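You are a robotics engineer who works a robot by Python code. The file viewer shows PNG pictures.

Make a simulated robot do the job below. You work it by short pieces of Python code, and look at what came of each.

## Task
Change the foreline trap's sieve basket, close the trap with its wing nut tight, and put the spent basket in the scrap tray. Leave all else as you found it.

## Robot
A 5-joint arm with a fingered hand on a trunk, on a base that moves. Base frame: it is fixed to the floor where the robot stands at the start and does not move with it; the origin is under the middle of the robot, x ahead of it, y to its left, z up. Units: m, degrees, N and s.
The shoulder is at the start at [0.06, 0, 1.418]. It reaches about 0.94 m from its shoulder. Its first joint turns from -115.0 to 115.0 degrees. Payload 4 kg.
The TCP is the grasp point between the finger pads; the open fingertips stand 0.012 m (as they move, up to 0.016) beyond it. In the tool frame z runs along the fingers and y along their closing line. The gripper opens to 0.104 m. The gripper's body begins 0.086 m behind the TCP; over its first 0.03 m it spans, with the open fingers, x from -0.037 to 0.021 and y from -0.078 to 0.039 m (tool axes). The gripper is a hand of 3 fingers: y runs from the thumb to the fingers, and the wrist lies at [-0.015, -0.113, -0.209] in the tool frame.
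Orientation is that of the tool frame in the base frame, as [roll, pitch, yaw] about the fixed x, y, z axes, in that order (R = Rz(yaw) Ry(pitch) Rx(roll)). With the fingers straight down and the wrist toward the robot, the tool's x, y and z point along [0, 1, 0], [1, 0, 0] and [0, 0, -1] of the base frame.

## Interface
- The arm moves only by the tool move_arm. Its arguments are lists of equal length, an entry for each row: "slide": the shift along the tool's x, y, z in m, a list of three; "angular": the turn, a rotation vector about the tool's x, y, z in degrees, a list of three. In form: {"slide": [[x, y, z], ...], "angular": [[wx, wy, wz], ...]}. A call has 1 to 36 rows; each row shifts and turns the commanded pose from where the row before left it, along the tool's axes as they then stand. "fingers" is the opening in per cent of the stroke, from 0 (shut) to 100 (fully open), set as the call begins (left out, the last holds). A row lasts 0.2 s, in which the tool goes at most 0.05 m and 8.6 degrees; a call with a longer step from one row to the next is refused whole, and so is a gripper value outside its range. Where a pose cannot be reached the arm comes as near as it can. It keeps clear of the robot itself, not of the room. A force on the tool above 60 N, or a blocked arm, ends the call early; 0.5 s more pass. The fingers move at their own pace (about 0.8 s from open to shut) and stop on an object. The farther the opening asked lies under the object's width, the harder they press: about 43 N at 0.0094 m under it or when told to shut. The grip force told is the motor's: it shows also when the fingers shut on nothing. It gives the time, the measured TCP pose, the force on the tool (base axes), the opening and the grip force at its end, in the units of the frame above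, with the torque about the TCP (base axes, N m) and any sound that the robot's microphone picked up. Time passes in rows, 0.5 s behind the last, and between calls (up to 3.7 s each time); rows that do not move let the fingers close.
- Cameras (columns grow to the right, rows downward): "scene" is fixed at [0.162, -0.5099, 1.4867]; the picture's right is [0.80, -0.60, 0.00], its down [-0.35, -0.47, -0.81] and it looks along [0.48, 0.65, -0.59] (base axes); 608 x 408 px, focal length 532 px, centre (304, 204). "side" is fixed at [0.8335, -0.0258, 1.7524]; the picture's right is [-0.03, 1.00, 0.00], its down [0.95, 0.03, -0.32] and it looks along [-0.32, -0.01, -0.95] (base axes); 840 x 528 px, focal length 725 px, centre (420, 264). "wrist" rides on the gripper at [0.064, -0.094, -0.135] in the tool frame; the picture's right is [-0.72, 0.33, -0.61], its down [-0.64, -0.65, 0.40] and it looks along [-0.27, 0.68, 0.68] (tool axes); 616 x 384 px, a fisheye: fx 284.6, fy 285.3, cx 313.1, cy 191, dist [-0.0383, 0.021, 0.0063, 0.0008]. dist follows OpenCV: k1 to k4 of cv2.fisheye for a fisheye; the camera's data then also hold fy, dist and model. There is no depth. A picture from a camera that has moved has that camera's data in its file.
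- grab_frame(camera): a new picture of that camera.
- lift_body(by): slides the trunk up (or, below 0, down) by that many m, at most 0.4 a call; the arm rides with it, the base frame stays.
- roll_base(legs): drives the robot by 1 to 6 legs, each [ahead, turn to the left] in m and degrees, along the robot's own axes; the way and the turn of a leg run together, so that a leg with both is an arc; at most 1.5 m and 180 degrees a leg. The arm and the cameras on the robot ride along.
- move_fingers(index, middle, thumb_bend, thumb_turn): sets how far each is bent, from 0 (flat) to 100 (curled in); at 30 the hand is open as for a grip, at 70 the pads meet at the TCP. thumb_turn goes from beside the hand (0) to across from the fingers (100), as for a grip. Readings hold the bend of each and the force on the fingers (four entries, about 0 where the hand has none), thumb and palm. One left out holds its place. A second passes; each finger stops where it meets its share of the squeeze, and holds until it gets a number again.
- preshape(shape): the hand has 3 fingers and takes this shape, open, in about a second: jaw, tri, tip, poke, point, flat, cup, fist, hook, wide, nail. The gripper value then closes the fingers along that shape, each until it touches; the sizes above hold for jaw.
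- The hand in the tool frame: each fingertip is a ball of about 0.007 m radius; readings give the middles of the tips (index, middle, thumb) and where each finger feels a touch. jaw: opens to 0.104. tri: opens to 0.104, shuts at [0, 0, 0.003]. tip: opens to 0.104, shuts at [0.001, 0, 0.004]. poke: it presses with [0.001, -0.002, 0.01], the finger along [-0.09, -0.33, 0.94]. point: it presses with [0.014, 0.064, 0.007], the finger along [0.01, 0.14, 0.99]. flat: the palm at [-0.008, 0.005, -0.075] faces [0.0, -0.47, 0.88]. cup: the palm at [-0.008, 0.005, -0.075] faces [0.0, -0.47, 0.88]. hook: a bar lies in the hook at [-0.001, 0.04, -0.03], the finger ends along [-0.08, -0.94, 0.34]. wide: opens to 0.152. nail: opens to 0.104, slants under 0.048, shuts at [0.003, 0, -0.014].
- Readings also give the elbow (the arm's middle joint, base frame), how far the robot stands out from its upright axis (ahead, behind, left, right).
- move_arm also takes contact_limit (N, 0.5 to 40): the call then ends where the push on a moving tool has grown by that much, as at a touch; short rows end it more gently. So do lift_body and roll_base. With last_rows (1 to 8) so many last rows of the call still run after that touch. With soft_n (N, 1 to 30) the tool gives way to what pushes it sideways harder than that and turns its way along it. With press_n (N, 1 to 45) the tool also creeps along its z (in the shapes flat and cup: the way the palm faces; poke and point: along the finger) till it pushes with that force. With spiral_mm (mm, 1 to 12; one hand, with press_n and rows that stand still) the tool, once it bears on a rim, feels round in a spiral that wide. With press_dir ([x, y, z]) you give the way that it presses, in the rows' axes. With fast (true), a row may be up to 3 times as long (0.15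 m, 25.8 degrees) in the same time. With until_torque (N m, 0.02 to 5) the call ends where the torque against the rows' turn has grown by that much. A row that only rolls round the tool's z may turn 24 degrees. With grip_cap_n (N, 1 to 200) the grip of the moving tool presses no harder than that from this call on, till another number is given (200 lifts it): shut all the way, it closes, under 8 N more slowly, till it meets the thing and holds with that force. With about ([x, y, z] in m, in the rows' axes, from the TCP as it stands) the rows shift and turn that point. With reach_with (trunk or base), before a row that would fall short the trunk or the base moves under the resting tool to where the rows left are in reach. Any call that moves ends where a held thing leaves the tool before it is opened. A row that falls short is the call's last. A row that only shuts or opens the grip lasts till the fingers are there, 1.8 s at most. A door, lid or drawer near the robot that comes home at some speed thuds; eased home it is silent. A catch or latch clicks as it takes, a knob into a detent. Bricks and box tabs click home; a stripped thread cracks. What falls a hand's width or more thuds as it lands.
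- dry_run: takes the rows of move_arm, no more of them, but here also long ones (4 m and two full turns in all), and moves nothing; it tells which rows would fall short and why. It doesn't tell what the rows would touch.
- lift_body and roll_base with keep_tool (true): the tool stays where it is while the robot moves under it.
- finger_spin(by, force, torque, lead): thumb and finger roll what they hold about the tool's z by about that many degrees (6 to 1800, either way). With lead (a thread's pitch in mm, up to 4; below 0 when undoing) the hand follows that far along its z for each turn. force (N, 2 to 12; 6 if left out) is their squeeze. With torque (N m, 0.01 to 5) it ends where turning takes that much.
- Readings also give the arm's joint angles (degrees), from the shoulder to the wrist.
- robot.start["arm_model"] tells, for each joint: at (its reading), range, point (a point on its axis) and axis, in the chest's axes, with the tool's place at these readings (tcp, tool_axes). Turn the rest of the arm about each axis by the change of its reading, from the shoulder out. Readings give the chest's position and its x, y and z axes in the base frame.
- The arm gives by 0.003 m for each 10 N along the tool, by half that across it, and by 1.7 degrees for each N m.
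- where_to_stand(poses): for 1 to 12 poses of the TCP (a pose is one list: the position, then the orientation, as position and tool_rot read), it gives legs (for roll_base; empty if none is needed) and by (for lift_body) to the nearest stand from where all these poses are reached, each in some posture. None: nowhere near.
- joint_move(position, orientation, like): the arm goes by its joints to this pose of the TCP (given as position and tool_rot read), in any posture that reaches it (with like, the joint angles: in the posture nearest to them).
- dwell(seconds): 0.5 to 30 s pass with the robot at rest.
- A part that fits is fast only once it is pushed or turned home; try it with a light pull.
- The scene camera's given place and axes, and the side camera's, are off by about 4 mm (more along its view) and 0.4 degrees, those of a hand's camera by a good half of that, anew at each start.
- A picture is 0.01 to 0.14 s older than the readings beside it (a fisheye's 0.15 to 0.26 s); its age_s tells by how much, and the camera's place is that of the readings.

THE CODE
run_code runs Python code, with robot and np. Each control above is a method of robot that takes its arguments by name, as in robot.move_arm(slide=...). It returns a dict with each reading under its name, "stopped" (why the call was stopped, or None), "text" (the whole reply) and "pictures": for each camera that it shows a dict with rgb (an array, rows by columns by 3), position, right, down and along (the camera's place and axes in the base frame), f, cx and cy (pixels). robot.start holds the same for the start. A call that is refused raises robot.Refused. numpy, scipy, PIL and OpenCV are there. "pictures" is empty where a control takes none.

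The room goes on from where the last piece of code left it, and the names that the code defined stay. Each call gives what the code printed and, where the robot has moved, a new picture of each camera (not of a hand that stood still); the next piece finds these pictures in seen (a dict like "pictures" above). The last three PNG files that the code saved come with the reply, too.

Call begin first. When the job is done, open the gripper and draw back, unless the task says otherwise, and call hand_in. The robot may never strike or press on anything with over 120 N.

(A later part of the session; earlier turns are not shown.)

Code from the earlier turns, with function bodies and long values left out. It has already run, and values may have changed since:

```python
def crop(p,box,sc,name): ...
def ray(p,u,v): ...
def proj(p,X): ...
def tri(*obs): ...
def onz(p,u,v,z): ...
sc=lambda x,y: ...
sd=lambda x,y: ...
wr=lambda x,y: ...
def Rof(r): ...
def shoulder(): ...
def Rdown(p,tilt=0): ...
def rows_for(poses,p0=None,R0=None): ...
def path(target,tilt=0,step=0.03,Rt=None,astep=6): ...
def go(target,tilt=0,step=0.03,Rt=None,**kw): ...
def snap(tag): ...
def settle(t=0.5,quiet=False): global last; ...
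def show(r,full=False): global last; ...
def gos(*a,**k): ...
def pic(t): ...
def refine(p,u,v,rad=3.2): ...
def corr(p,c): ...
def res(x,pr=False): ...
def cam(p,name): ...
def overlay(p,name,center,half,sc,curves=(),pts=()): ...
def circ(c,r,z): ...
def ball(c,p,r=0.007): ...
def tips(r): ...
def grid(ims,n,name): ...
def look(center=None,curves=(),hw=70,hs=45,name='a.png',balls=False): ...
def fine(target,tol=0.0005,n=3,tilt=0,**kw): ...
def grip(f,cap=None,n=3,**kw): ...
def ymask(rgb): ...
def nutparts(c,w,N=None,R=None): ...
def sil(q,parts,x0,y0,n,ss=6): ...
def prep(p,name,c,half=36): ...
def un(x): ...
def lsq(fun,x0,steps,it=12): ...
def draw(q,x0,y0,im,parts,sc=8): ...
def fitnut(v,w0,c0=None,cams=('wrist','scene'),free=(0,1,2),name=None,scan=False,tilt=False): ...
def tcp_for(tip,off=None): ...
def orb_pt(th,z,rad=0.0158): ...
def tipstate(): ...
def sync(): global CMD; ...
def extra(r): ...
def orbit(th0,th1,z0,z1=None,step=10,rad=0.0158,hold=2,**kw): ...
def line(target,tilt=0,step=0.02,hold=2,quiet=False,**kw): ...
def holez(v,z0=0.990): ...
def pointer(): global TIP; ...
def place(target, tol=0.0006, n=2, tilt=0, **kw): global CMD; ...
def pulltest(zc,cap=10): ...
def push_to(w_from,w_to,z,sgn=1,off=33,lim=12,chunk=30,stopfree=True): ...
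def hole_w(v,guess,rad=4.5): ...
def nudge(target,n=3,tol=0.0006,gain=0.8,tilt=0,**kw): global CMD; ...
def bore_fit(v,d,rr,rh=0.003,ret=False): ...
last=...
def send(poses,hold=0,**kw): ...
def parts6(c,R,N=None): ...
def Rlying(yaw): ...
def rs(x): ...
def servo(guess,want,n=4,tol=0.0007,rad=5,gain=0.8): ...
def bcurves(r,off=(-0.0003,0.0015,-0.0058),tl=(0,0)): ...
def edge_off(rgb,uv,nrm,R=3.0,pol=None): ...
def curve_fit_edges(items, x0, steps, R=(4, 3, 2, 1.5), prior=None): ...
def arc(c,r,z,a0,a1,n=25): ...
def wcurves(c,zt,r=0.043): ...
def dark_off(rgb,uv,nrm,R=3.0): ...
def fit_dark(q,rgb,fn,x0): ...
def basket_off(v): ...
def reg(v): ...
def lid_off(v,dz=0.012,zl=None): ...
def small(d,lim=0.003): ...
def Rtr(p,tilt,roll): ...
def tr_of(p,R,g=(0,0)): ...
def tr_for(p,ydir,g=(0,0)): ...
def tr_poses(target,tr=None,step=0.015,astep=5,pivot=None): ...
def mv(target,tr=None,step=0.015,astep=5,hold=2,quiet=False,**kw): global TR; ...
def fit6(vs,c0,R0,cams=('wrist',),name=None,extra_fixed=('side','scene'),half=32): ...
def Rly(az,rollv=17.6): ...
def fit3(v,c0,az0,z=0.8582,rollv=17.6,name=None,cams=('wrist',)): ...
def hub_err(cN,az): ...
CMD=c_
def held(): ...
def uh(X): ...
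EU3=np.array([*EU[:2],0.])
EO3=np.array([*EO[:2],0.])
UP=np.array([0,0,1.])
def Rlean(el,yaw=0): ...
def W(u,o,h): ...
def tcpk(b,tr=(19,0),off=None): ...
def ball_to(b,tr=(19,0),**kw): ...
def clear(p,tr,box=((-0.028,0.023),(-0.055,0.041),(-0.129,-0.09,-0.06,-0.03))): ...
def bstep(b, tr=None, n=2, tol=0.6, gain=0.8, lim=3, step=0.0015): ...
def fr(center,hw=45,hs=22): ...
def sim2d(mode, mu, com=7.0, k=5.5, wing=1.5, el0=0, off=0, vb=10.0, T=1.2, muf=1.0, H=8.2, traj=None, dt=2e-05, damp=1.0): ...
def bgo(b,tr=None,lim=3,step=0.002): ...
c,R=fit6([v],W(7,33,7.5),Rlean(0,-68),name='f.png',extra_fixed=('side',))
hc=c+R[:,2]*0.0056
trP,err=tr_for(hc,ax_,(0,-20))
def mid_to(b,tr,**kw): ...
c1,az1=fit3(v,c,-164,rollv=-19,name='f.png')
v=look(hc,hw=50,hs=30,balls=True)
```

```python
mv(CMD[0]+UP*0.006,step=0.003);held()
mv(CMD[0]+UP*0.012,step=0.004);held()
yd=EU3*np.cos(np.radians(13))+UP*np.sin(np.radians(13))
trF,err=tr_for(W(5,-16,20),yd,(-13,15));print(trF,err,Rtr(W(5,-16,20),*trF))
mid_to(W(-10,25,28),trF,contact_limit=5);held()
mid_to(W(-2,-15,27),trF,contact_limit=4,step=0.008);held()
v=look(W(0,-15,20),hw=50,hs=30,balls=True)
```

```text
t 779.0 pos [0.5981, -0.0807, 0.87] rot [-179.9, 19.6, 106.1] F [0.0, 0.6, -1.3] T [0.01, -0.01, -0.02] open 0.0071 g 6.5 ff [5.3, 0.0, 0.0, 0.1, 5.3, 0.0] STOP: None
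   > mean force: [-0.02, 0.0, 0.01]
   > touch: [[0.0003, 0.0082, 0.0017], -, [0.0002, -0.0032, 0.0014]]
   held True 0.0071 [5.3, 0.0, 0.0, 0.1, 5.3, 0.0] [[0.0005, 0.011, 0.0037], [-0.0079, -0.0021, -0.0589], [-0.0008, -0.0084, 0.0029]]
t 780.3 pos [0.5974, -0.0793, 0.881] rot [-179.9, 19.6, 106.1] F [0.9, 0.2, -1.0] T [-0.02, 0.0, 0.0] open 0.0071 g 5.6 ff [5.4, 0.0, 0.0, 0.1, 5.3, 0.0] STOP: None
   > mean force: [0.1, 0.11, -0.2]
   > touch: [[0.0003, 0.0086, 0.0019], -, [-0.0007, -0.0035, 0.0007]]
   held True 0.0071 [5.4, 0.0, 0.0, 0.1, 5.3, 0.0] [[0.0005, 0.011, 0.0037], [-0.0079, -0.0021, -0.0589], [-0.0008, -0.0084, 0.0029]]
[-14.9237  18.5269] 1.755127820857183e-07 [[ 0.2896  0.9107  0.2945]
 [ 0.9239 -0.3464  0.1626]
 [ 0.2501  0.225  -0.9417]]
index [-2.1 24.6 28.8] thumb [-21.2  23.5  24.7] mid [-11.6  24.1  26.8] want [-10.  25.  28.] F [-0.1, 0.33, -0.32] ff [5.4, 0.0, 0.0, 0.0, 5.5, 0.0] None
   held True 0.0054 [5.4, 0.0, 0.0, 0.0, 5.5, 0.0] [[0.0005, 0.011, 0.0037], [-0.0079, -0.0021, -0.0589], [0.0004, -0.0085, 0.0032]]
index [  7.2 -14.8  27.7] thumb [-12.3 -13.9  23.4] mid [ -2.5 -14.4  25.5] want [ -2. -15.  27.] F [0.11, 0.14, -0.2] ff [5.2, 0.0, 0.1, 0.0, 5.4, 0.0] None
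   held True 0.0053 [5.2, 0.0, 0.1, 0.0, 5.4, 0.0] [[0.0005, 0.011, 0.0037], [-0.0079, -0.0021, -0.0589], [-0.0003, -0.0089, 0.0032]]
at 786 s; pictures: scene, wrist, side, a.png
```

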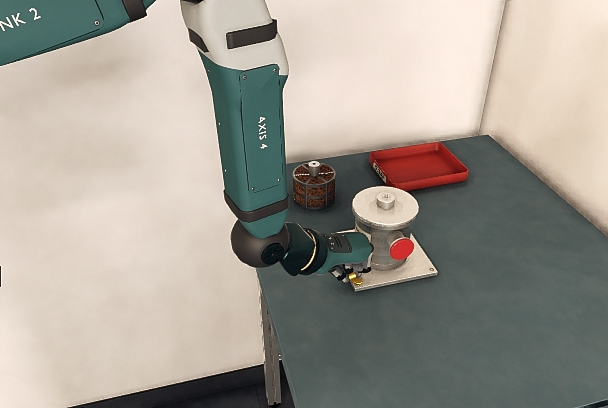

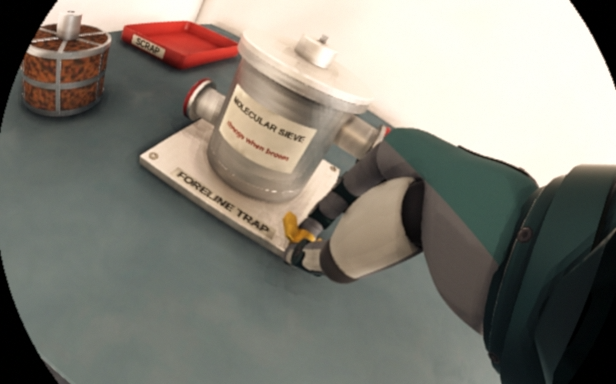

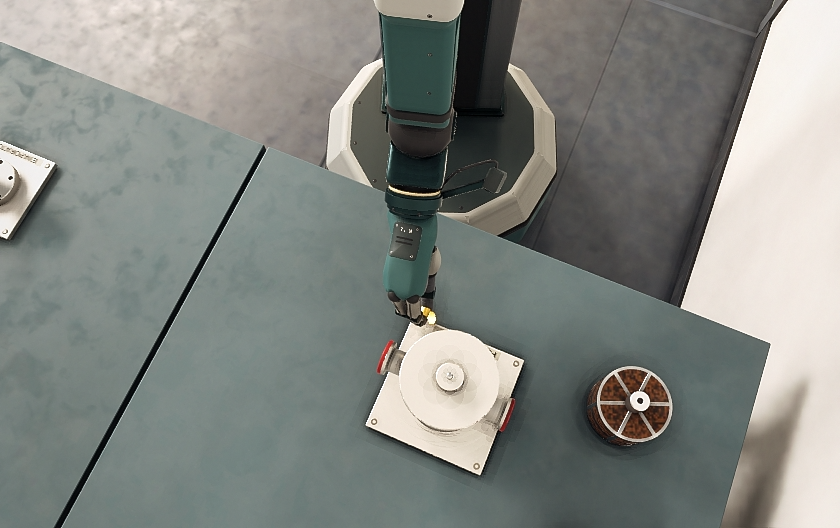

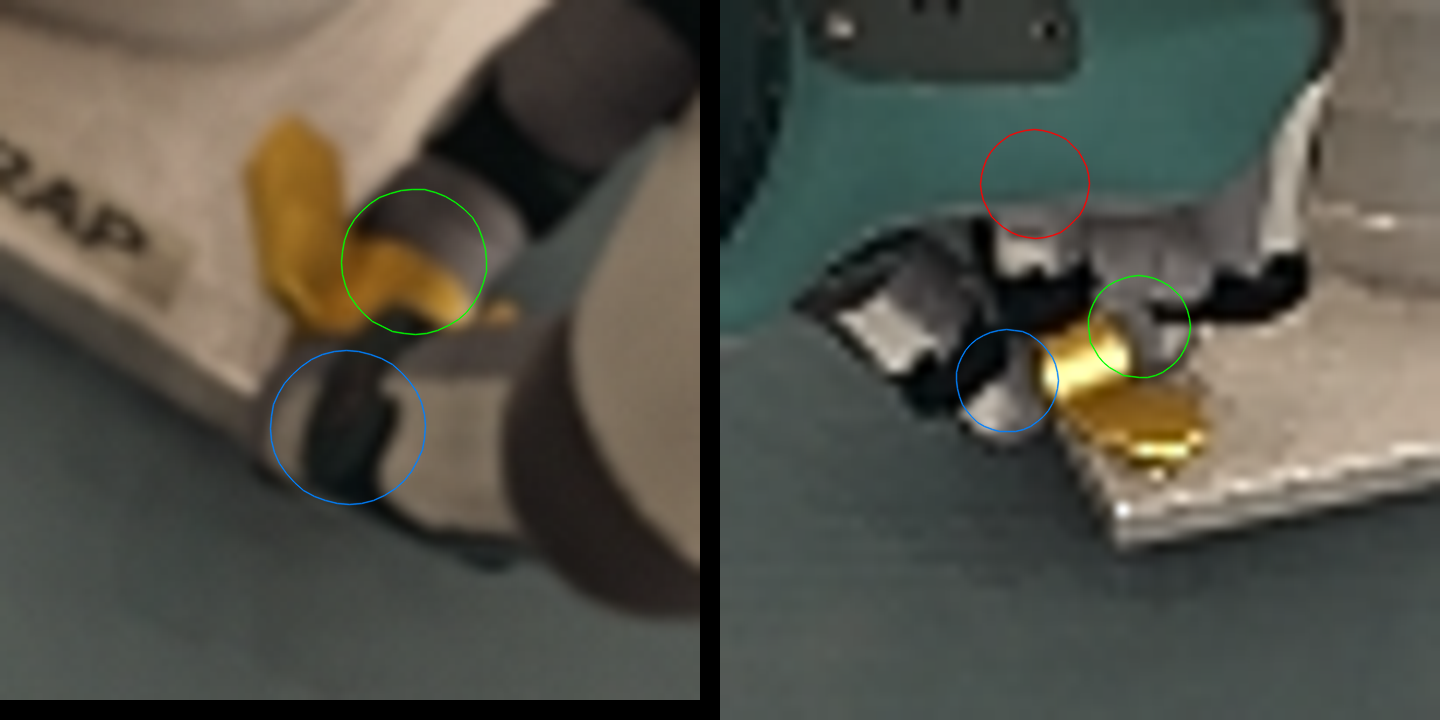

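```python
mid_to(W(5.5,-20,24),trF,contact_limit=3,step=0.003);held()
mid_to(W(5.5,-20,15),trF,contact_limit=2.5,step=0.001);held()
settle(0.6)
v=look(W(5,-20,16),hw=50,hs=30,balls=True)
```

```text
index [ 15.3 -21.4  24.8] thumb [ -4.1 -20.4  20.5] mid [  5.6 -20.9  22.6] want [  5.5 -20.   24. ] F [0.14, 0.42, -0.54] ff [5.2, 0.0, 0.0, 0.0, 5.4, 0.0] None
   held True 0.0053 [5.2, 0.0, 0.0, 0.0, 5.4, 0.0] [[0.0005, 0.011, 0.0037], [-0.0079, -0.0021, -0.0589], [-0.0003, -0.0089, 0.0032]]
index [ 12.5 -22.5  17.1] thumb [ -5.6 -20.2  12.3] mid [  3.5 -21.3  14.7] want [  5.5 -20.   15. ] F [-0.35, -0.39, 1.41] ff [5.5, 0.0, 0.0, 0.0, 5.7, 0.0] None
   held True 0.0059 [5.5, 0.0, 0.0, 0.0, 5.7, 0.0] [[0.0019, 0.0098, 0.0034], [-0.0079, -0.0021, -0.0589], [-0.0003, -0.0089, 0.0032]]
t 790.9 pos [0.611, -0.0267, 0.868] rot [166.2, -14.4, 73.0] F [-0.5, 0.1, 2.3] T [0.0, -0.01, 0.02] open 0.0058 g 5.8 ff [5.5, 0.1, 0.1, 0.1, 5.8, 0.0] STOP: None
   > mean force: [-0.68, -0.5, 1.81]
   > touch: [[0.0015, 0.0068, 0.0025], -, [0.0017, -0.0037, 0.0019]]
at 791 s; pictures: scene, wrist, side, a.png
```

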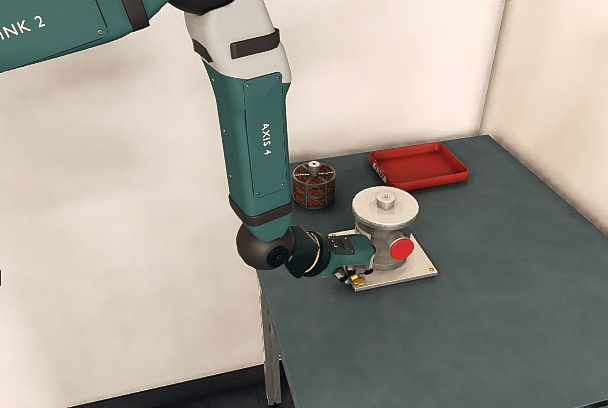

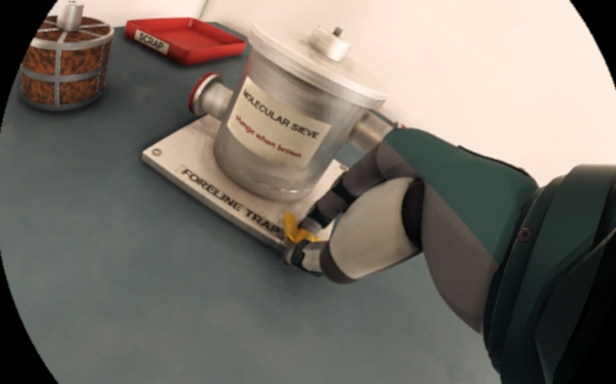

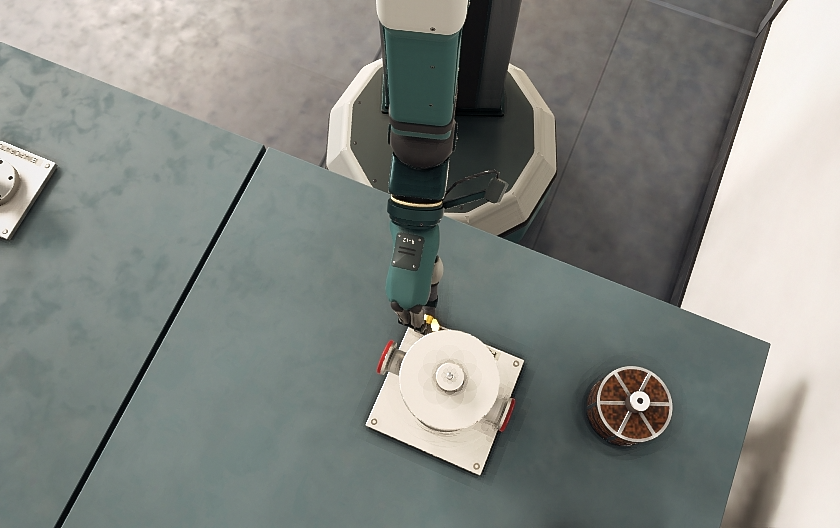

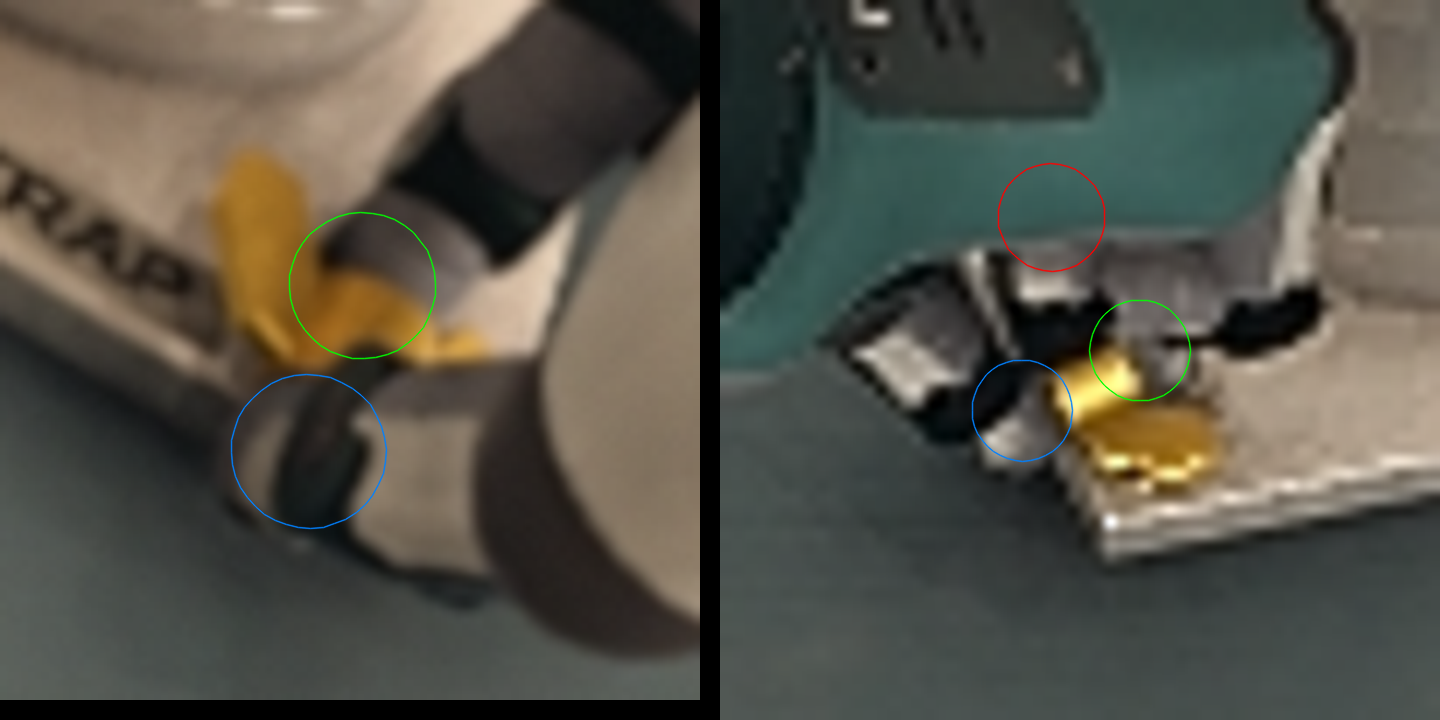

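```python
mv(CMD[0]+UP*0.0012,hold=3)
grip(14,cap=6,n=5)
v=look(W(5,-20,16),hw=50,hs=30,name='b.png')
print(uh(tips(last)[0]),uh(tips(last)[2]))
mv(CMD[0]+UP*0.022,step=0.004,contact_limit=3)
v=look(W(5,-20,16),hw=50,hs=30)
```

```text
t 791.8 pos [0.6109, -0.0266, 0.8681] rot [166.2, -14.4, 73.0] F [-1.4, -0.6, 1.6] T [0.03, 0.01, 0.02] open 0.0058 g 6.3 ff [5.4, 0.1, 0.0, 0.0, 6.0, 0.1] STOP: None
   > mean force: [-0.21, -0.43, 0.34]
   > touch: [[0.0004, 0.0071, 0.0025], -, [0.0015, -0.0047, 0.0011]]
t 793.6 pos [0.611, -0.0265, 0.8682] rot [166.2, -14.4, 73.0] F [1.1, -0.1, -0.4] T [-0.03, 0.01, -0.03] open 0.0131 g 0.0 ff [0.1, 0.0, 0.1, 0.1, 0.1, 0.0] STOP: None
   > mean force: [-0.26, -0.13, 0.26]
   tips [[0.0014, 0.0138, 0.0041], [-0.0092, -0.0044, -0.0494], [0.0007, -0.0154, 0.0023]] [64.0, 94.0, 65.0, 100.0]
[ 16.5 -22.5  17.4] [-12.3 -21.2  12.2]
t 795.4 pos [0.6107, -0.0266, 0.8896] rot [166.3, -14.4, 73.0] F [0.5, 0.0, 0.9] T [-0.02, 0.01, -0.03] open 0.0132 g 0.1 ff [0.0, 0.1, 0.0, 0.0, 0.1, 0.0] STOP: None
   > mean force: [0.22, 0.3, 0.08]
at 795 s; pictures: scene, wrist, side, b.png, a.png
```

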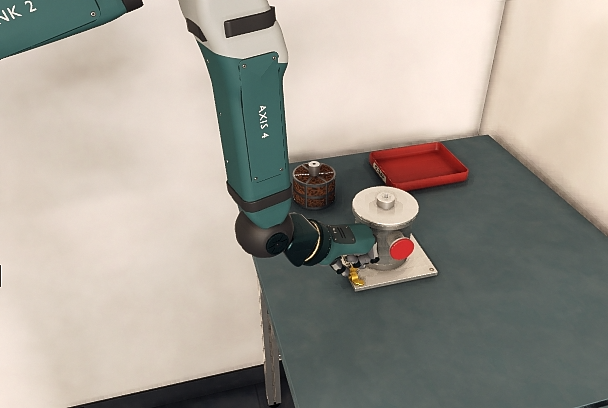

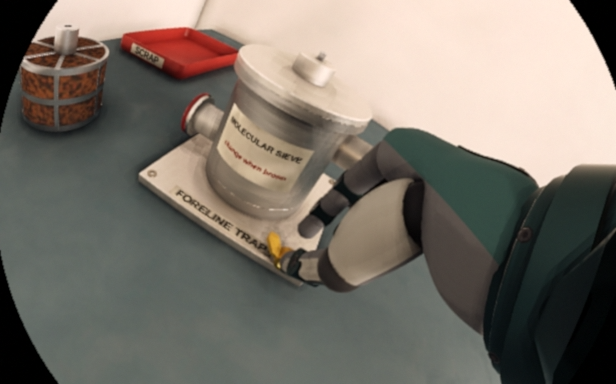

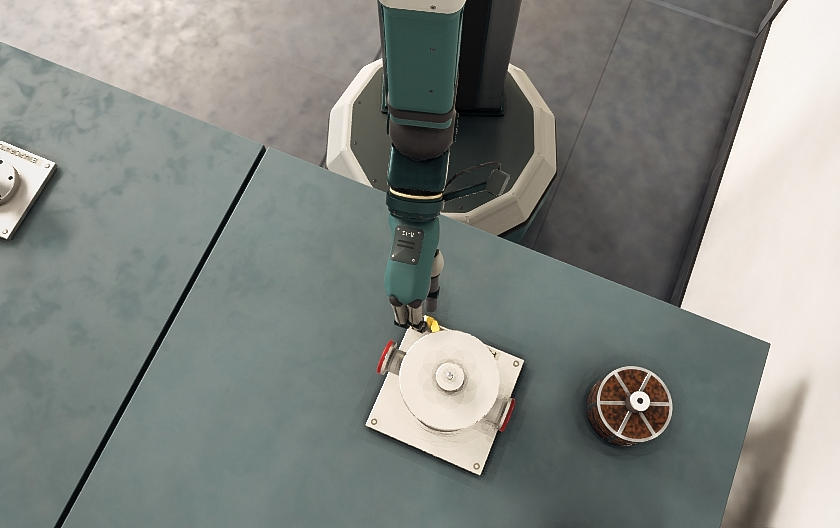

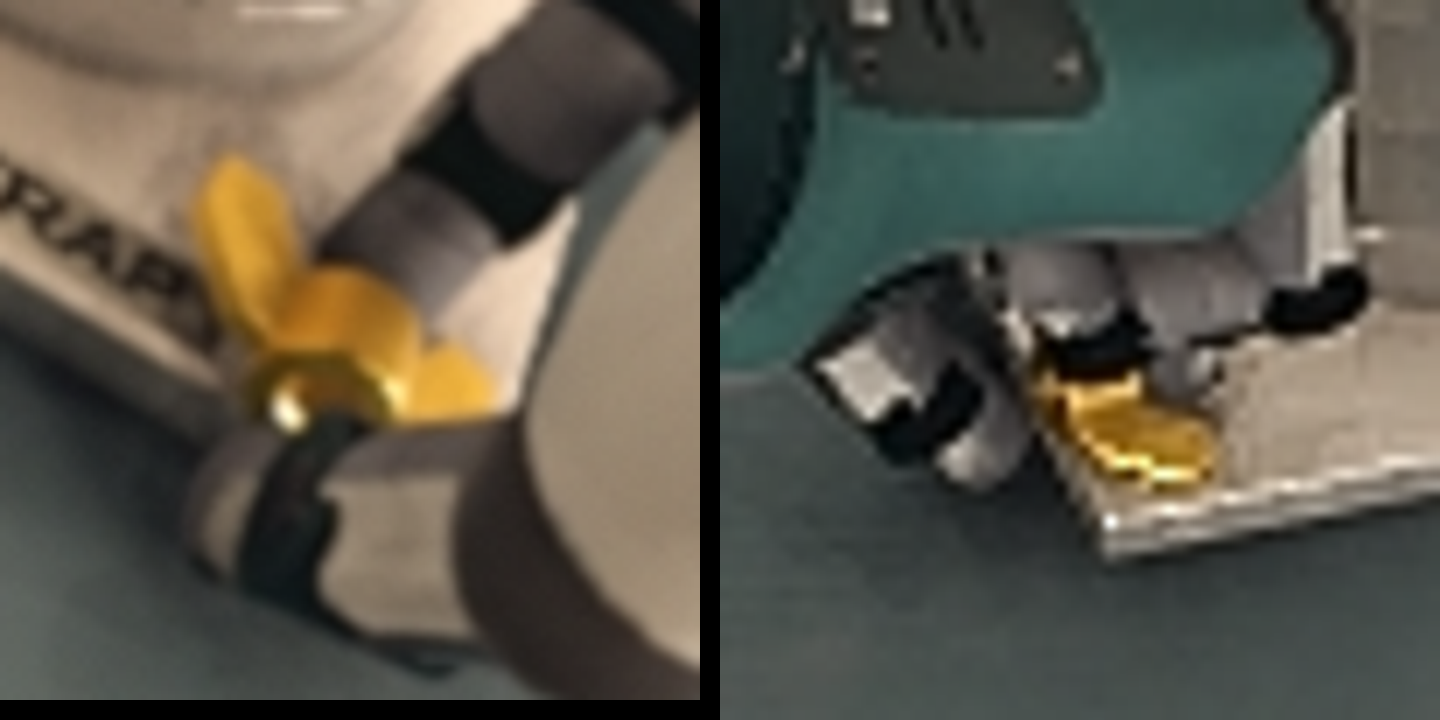

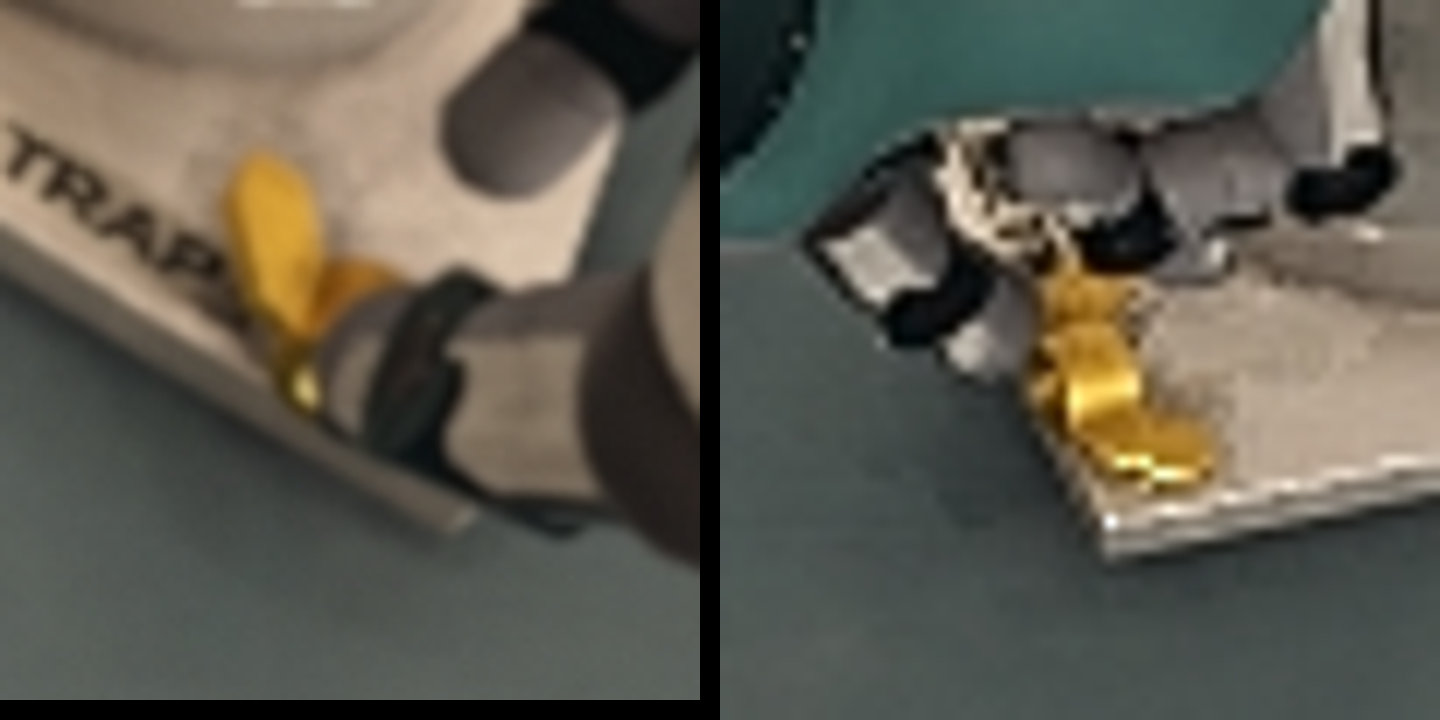

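```python
mv(CMD[0]+UP*0.015-EU3*0.008,step=0.005,contact_limit=3)
show(robot.move_fingers(thumb_bend=30,thumb_turn=35));settle(1.0);print(last['fingertips'],last['bend'])
print([uh(t) for t in tips(last)])
v=look(W(5,-20,16),hw=50,hs=30)
c,R=fit6([v],W(-1,-22,15.7),Rlean(0,-90),name='f.png',extra_fixed=('scene',))
print(uh(c),uh(c+R[:,2]*0.01125),'el',np.degrees(np.arcsin(R[2,2])),'roll',np.degrees(np.arcsin(R[2,0])))
```

```text
t 796.8 pos [0.6014, -0.0236, 0.9066] rot [166.2, -14.6, 73.3] F [-0.4, -0.1, -0.9] T [-0.01, 0.01, -0.01] open 0.0132 g 0.1 ff [0.0, 0.1, 0.0, 0.1, 0.0, 0.0] STOP: None
   > mean force: [0.32, -0.03, -0.09]
t 798.1 pos [0.6015, -0.0236, 0.9066] rot [166.2, -14.6, 73.3] F [0.4, 0.0, -0.7] T [0.0, 0.0, -0.01] open 0.0433 g 0.0 ff [0.0, 0.0, 0.0, 0.0, 0.0, 0.0] STOP: None
   > mean force: [-0.17, -0.05, 0.2]
t 799.1 pos [0.6015, -0.0237, 0.9066] rot [166.2, -14.6, 73.3] F [-0.4, 0.1, -0.1] T [-0.03, 0.0, 0.0] open 0.0605 g 0.2 ff [0.0, 0.0, 0.0, 0.0, 0.1, 0.0] STOP: None
   > mean force: [-0.13, 0.02, 0.02]
[[0.0014, 0.0138, 0.0041], [-0.0089, -0.0049, -0.0471], [0.0132, -0.0613, 0.0009]] [64.0, 93.0, 31.0, 89.0]
[array([  6.6, -21.8,  55.8]), array([-22.1,   1.7,  97. ]), array([-68. , -31.6,  44.4])]
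base [ 0.6082 -0.0252  0.8655] span [-0.2457 -0.924  -0.2929] axis [ 0.965  -0.2618  0.0165] az(-axis) 164.8 cost 68
[ -0.8 -20.2  15. ] [ 10.4 -21.3  15.2] el 0.9477771352983336 roll -17.029325568300585
at 799 s; pictures: scene, wrist, side, a.png, f.png
```

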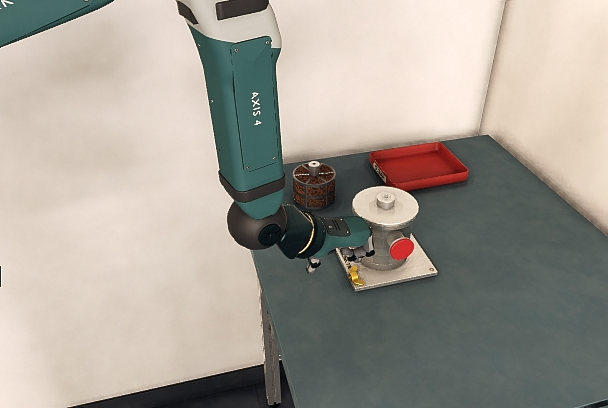

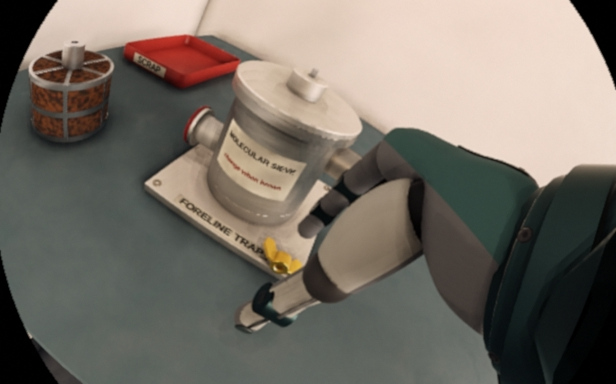

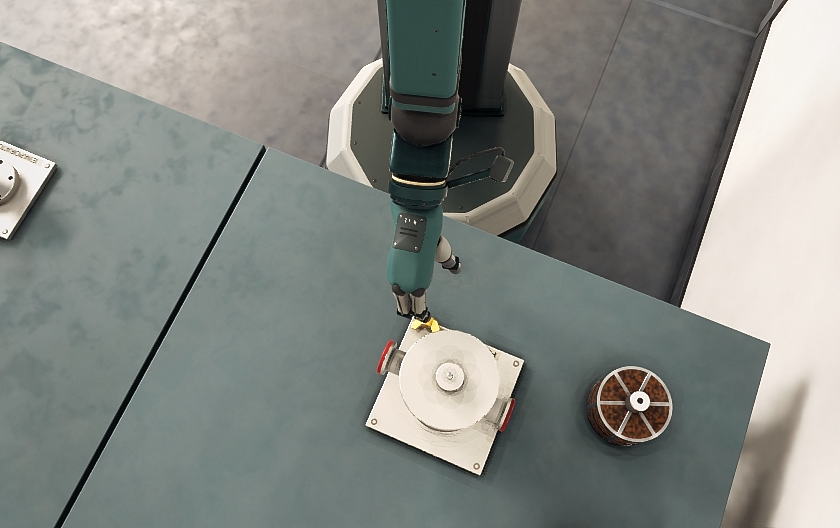

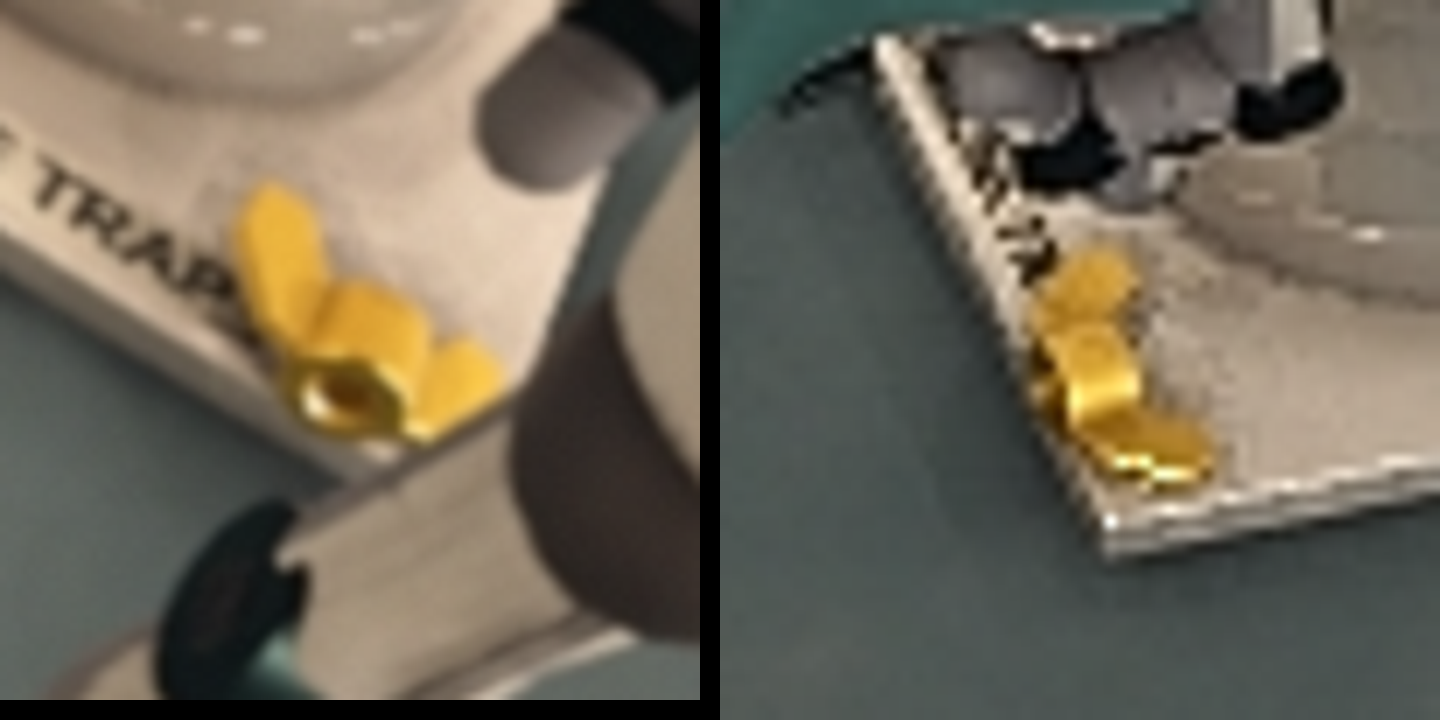

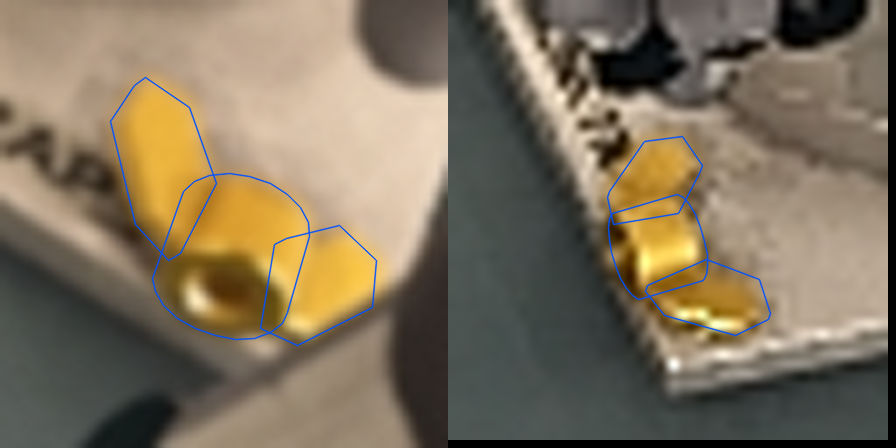

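```python
show(robot.move_fingers(thumb_bend=15,thumb_turn=0));settle(1.5);print(last['fingertips'],last['bend'])
print([uh(t) for t in tips(last)])
```

```text
t 800.4 pos [0.6015, -0.0236, 0.9066] rot [166.2, -14.6, 73.3] F [0.0, 0.0, -0.3] T [0.01, -0.03, -0.02] open 0.0737 g 0.0 ff [0.1, 0.0, 0.0, 0.0, 0.0, 0.1] STOP: None
   > mean force: [0.11, 0.16, -0.14]
t 801.9 pos [0.6015, -0.0237, 0.9066] rot [166.2, -14.6, 73.3] F [0.6, 0.0, 0.5] T [0.01, -0.02, 0.02] open 0.0752 g 0.0 ff [0.1, 0.1, 0.1, 0.1, 0.0, 0.0] STOP: None
   > mean force: [0.33, 0.0, -0.13]
[[0.0014, 0.0138, 0.0041], [-0.0089, -0.0049, -0.0471], [0.0349, -0.0684, -0.006]] [64.0, 93.0, 33.0, 75.0]
[array([  6.6, -21.8,  55.8]), array([-22.1,   1.7,  97. ]), array([-77.9, -50.7,  54.7])]
at 802 s; pictures: scene, wrist, side
```

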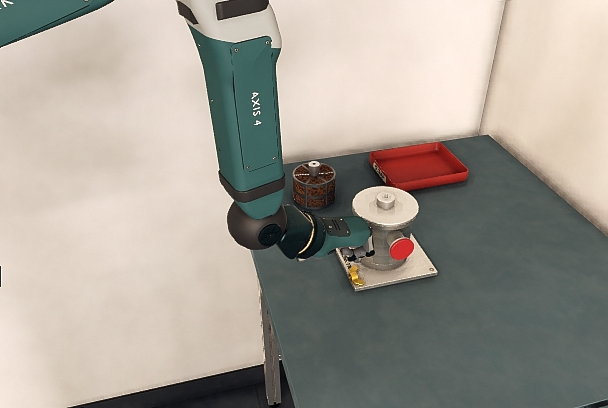

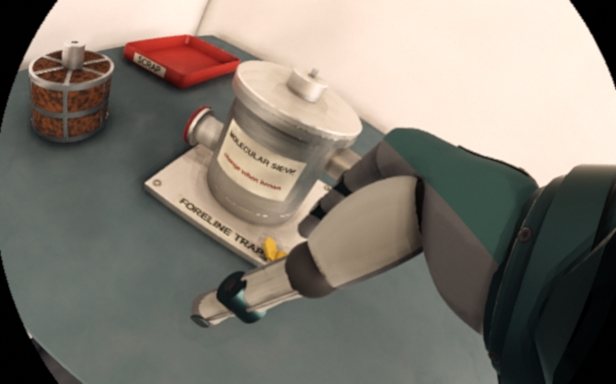

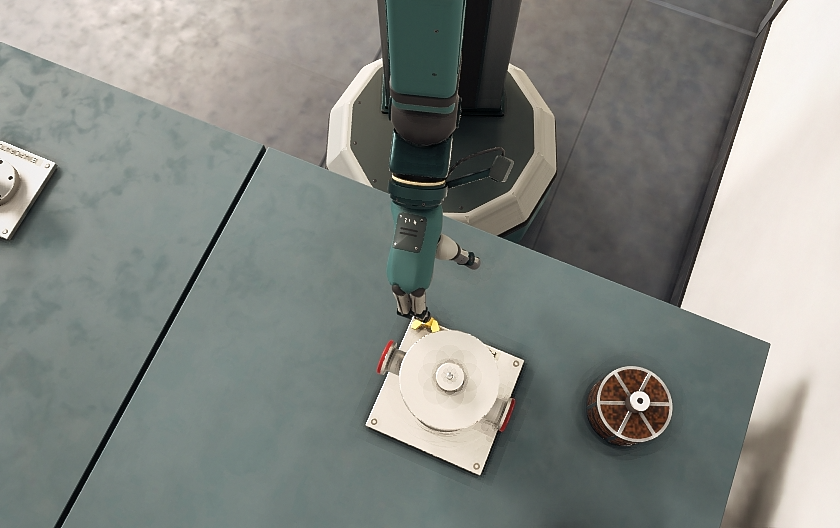

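```python
frames=[];TK=tuple(trF)
bgo(W(18,-21.5,30),step=0.005)
bgo(W(18,-21.5,17.0),step=0.002);fr(W(2,-20,12))
bgo(W(12,-21,16.8),step=0.0015);fr(W(2,-20,12))
bgo(W(8.5,-21,16.8),step=0.0015);fr(W(2,-20,12))
grid(frames[0::2]+frames[1::2],len(frames)//2,'b.png')
```

```text
ball [ 16.5 -20.8  29.5] want [ 18.  -21.5  30. ] F [0.22, 0.22, 0.24] ff 0.0 None
ball [ 13.4 -21.   16.5] want [ 18.  -21.5  17. ] F [0.21, 0.03, -0.2] ff 0.1 None
ball [ 10.5 -22.   17.5] want [ 12.  -21.   16.8] F [0.25, 0.18, -0.08] ff 0.1 None
ball [  6.8 -21.8  16.6] want [  8.5 -21.   16.8] F [0.21, -0.02, 0.07] ff 0.0 None
at 810 s; pictures: scene, wrist, side, b.png
```

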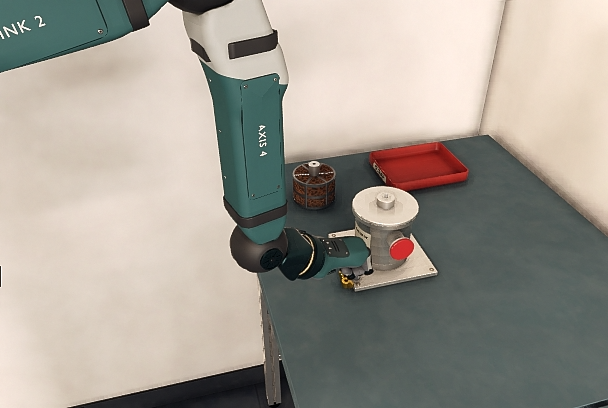

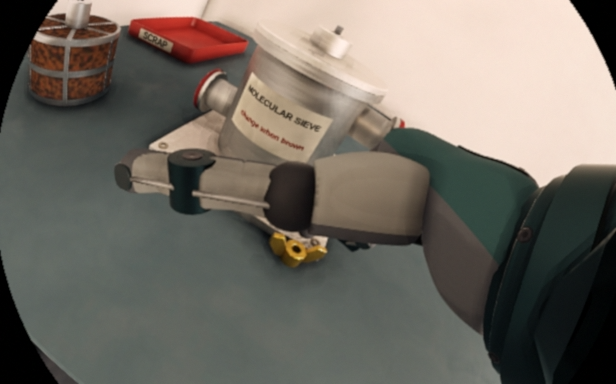

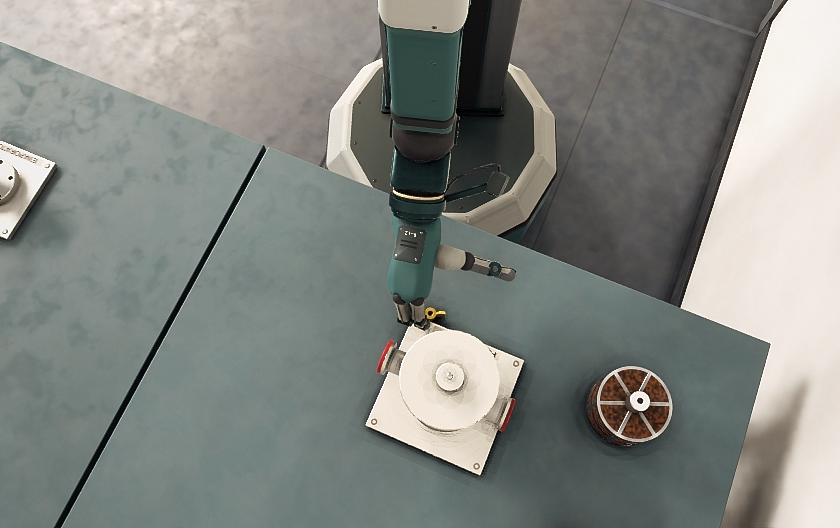

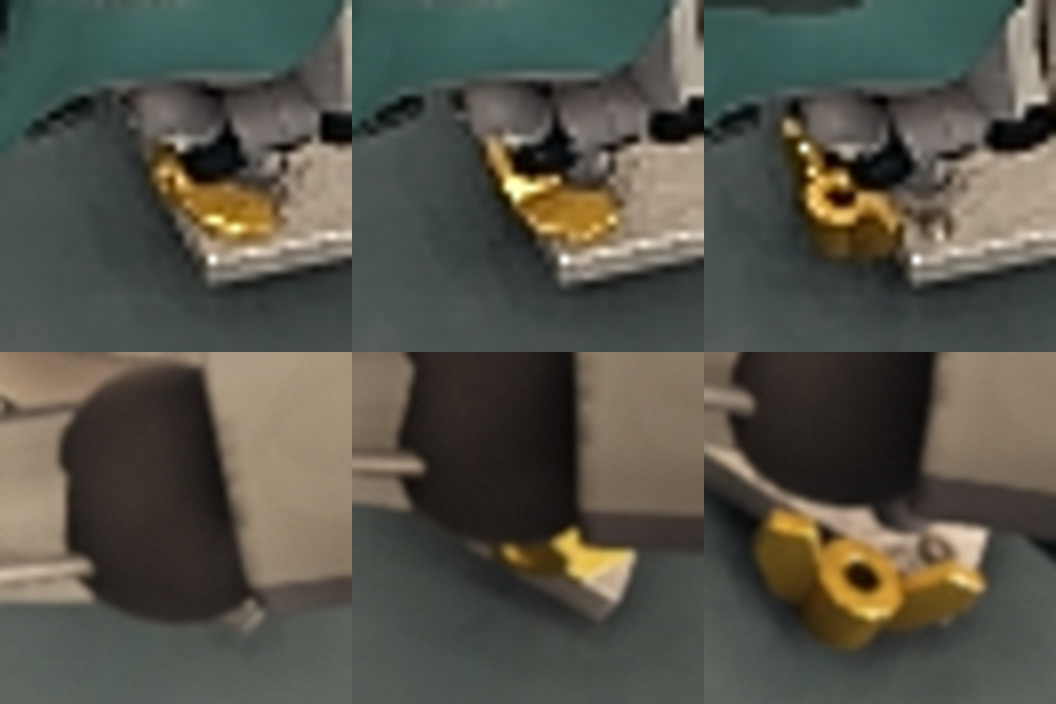

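```python
bgo(W(12,-21,22),step=0.003)
bgo(W(8,-19,60),step=0.008)
mv([0.555,-0.04,0.92])
show(robot.preshape(shape='tip'))
grip(22,cap=6,n=5)
mv([0.565,-0.045,0.895],tr=(0,0))
v=look(W(-13,-20,8),hw=50,hs=30)
w,c=fitnut(v,88,c0=W(-13,-20,0),cams=('wrist','side'),free=(0,1),name='f.png',scan=True);print(uh(c))
```

```text
ball [ 10.3 -21.7  20.7] want [ 12. -21.  22.] F [0.09, 0.01, 0.0] ff 0.1 None
ball [  7.1 -19.7  60.9] want [  8. -19.  60.] F [-0.02, 0.24, -0.22] ff 0.0 None
t 815.9 pos [0.5538, -0.0392, 0.9178] rot [166.2, -14.5, 70.9] F [0.9, 0.2, 0.1] T [0.0, -0.02, 0.0] open 0.135 g 0.0 ff [0.1, 0.0, 0.1, 0.0, 0.0, 0.0] STOP: None
   > mean force: [-0.45, -0.02, 0.35]
t 816.8 pos [0.5538, -0.0391, 0.9177] rot [166.1, -14.4, 71.0] F [-0.3, -0.5, 0.2] T [0.03, 0.01, -0.06] open 0.0943 g 0.1 ff [0.0, 0.1, 0.0, 0.0, 0.0, 0.0] STOP: None
t 819.6 pos [0.5538, -0.0392, 0.9178] rot [166.2, -14.4, 70.9] F [-0.3, 0.5, 0.2] T [0.02, 0.02, 0.03] open 0.0221 g 0.1 ff [0.0, 0.0, 0.0, 0.0, 0.1, 0.0] STOP: None
   > mean force: [-0.01, -0.06, -0.11]
   tips [[0.0003, 0.019, 0.0043], [-0.0089, -0.0049, -0.0471], [-0.0002, -0.0198, 0.0028]] [60.0, 93.0, 62.0, 100.0]
t 821.5 pos [0.5625, -0.0444, 0.8947] rot [179.5, 0.1, 83.6] F [-0.1, -0.4, 0.7] T [0.01, -0.01, -0.01] open 0.022 g 0.1 ff [0.0, 0.0, 0.1, 0.0, 0.0, 0.0] STOP: None
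   > mean force: [0.01, -0.23, -0.21]
nut w 86.0 base [ 0.601  -0.0227  0.8505] cost 78.2 
[ -8.4 -20.    0. ]
at 822 s; pictures: scene, wrist, side, a.png, f.png
```

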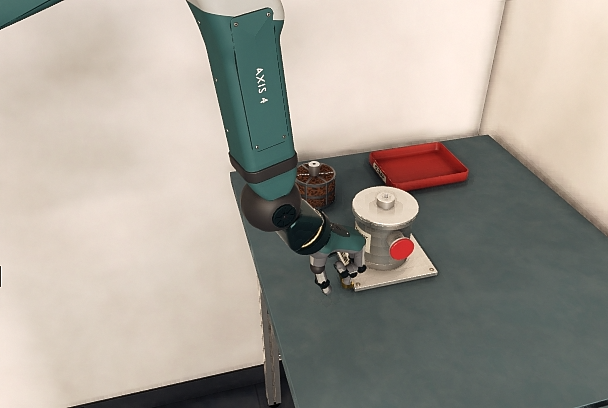

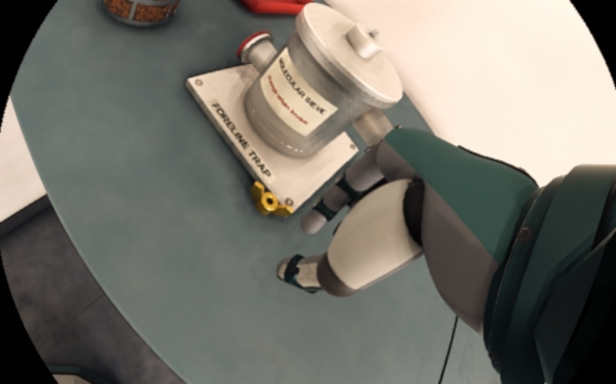

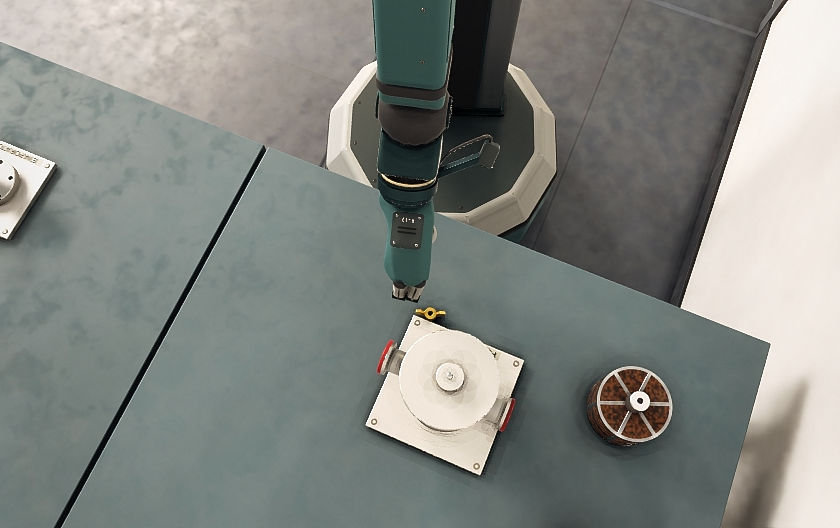

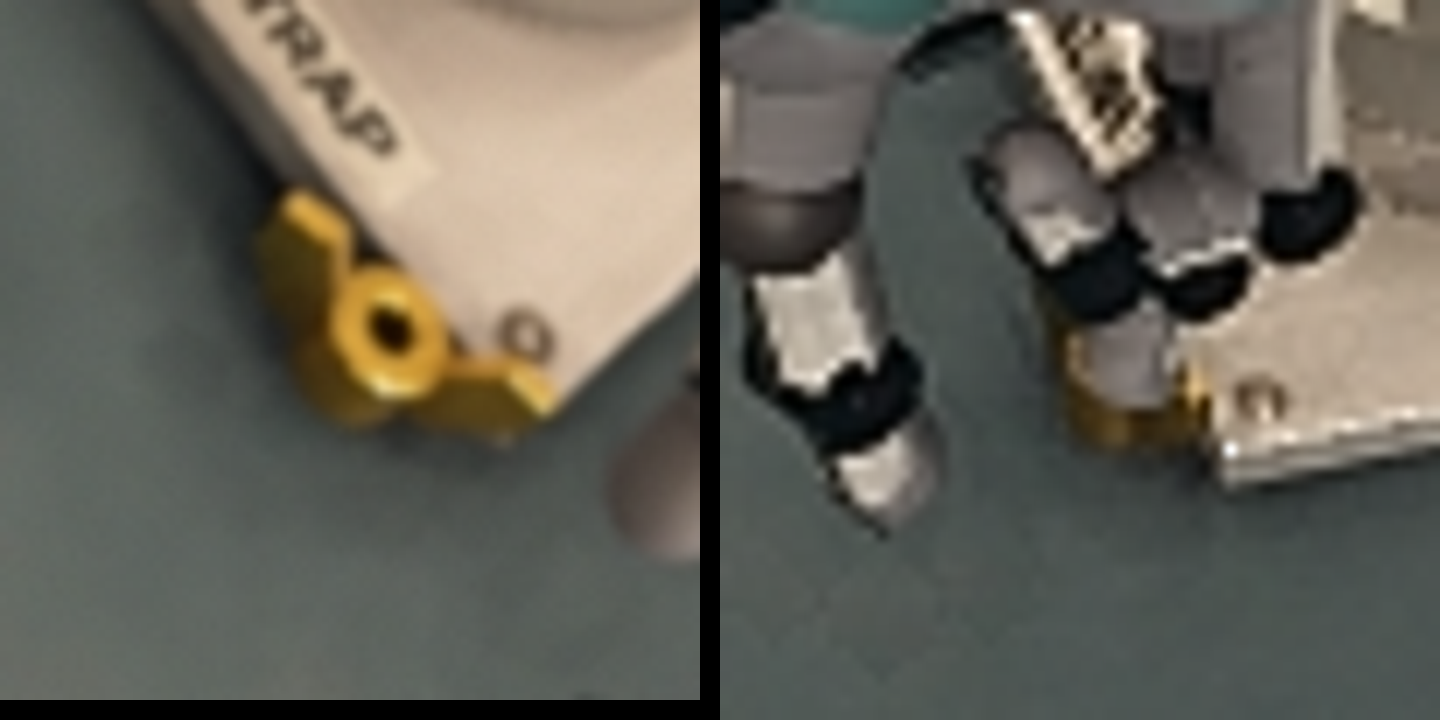

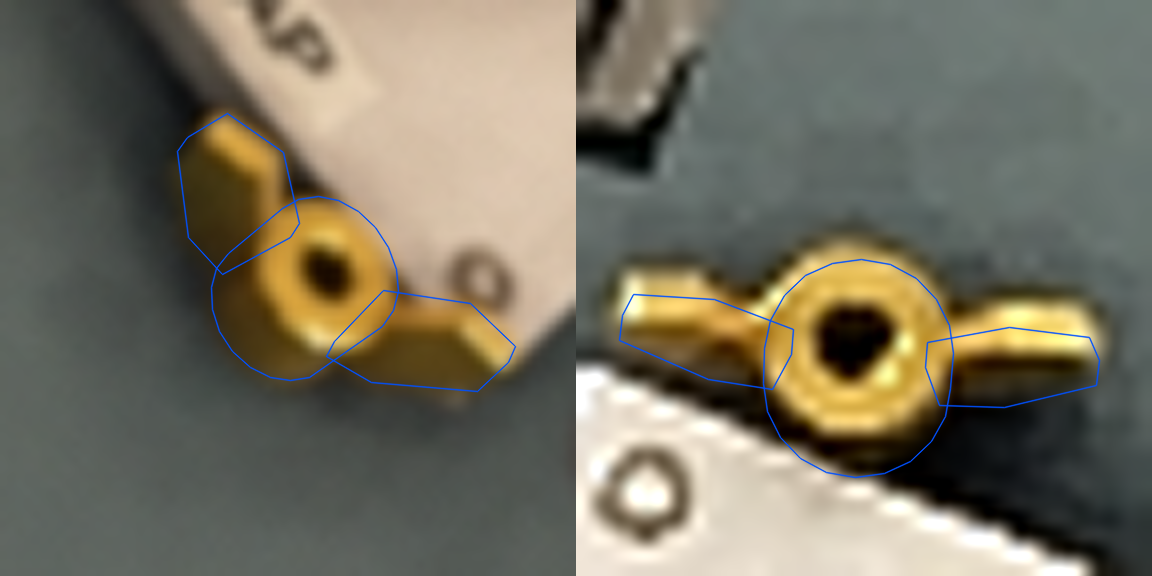

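```python
NC=np.array([0.5998,-0.0226,0.8505]);w=86.
e_=np.array([np.cos(np.radians(w)),np.sin(np.radians(w)),0])
G1=NC+e_*0.015+UP*0.014
grip(11,cap=6,n=4)
mid_to(G1+UP*0.022,(0,0),contact_limit=3)
mid_to(G1+UP*0.012,(0,0),contact_limit=3,step=0.003)
print(Rof(last)[:,1])
v=look(NC+UP*0.012,hw=50,hs=30,balls=True)
```

```text
t 822.7 pos [0.5626, -0.0444, 0.8948] rot [179.4, 0.1, 83.5] F [0.8, -0.8, 0.6] T [0.0, 0.01, -0.02] open 0.0111 g 0.0 ff [0.1, 0.0, 0.0, 0.0, 0.0, 0.1] STOP: None
   > mean force: [-0.18, 0.05, -0.11]
   tips [[0.0001, 0.0138, 0.0041], [-0.0085, -0.0037, -0.0476], [0.0002, -0.0135, 0.0029]] [64.0, 93.0, 66.0, 100.0]
index [ -3.3 -40.   33.6] thumb [-29.2 -31.4  34.8] mid [-16.3 -35.7  34.2] want [-13.9 -34.   36. ] F [0.12, 0.29, -0.04] ff [0.0, 0.1, 0.0, 0.1, 0.0, 0.0] None
index [ -2.6 -40.1  24.7] thumb [-28.5 -31.5  25.7] mid [-15.6 -35.8  25.2] want [-13.9 -34.   26. ] F [0.01, -0.1, -0.21] ff [0.0, 0.1, 0.1, 0.1, 0.0, 0.0] None
[ 0.9992 -0.0401  0.0052]
at 827 s; pictures: scene, wrist, side, a.png
```

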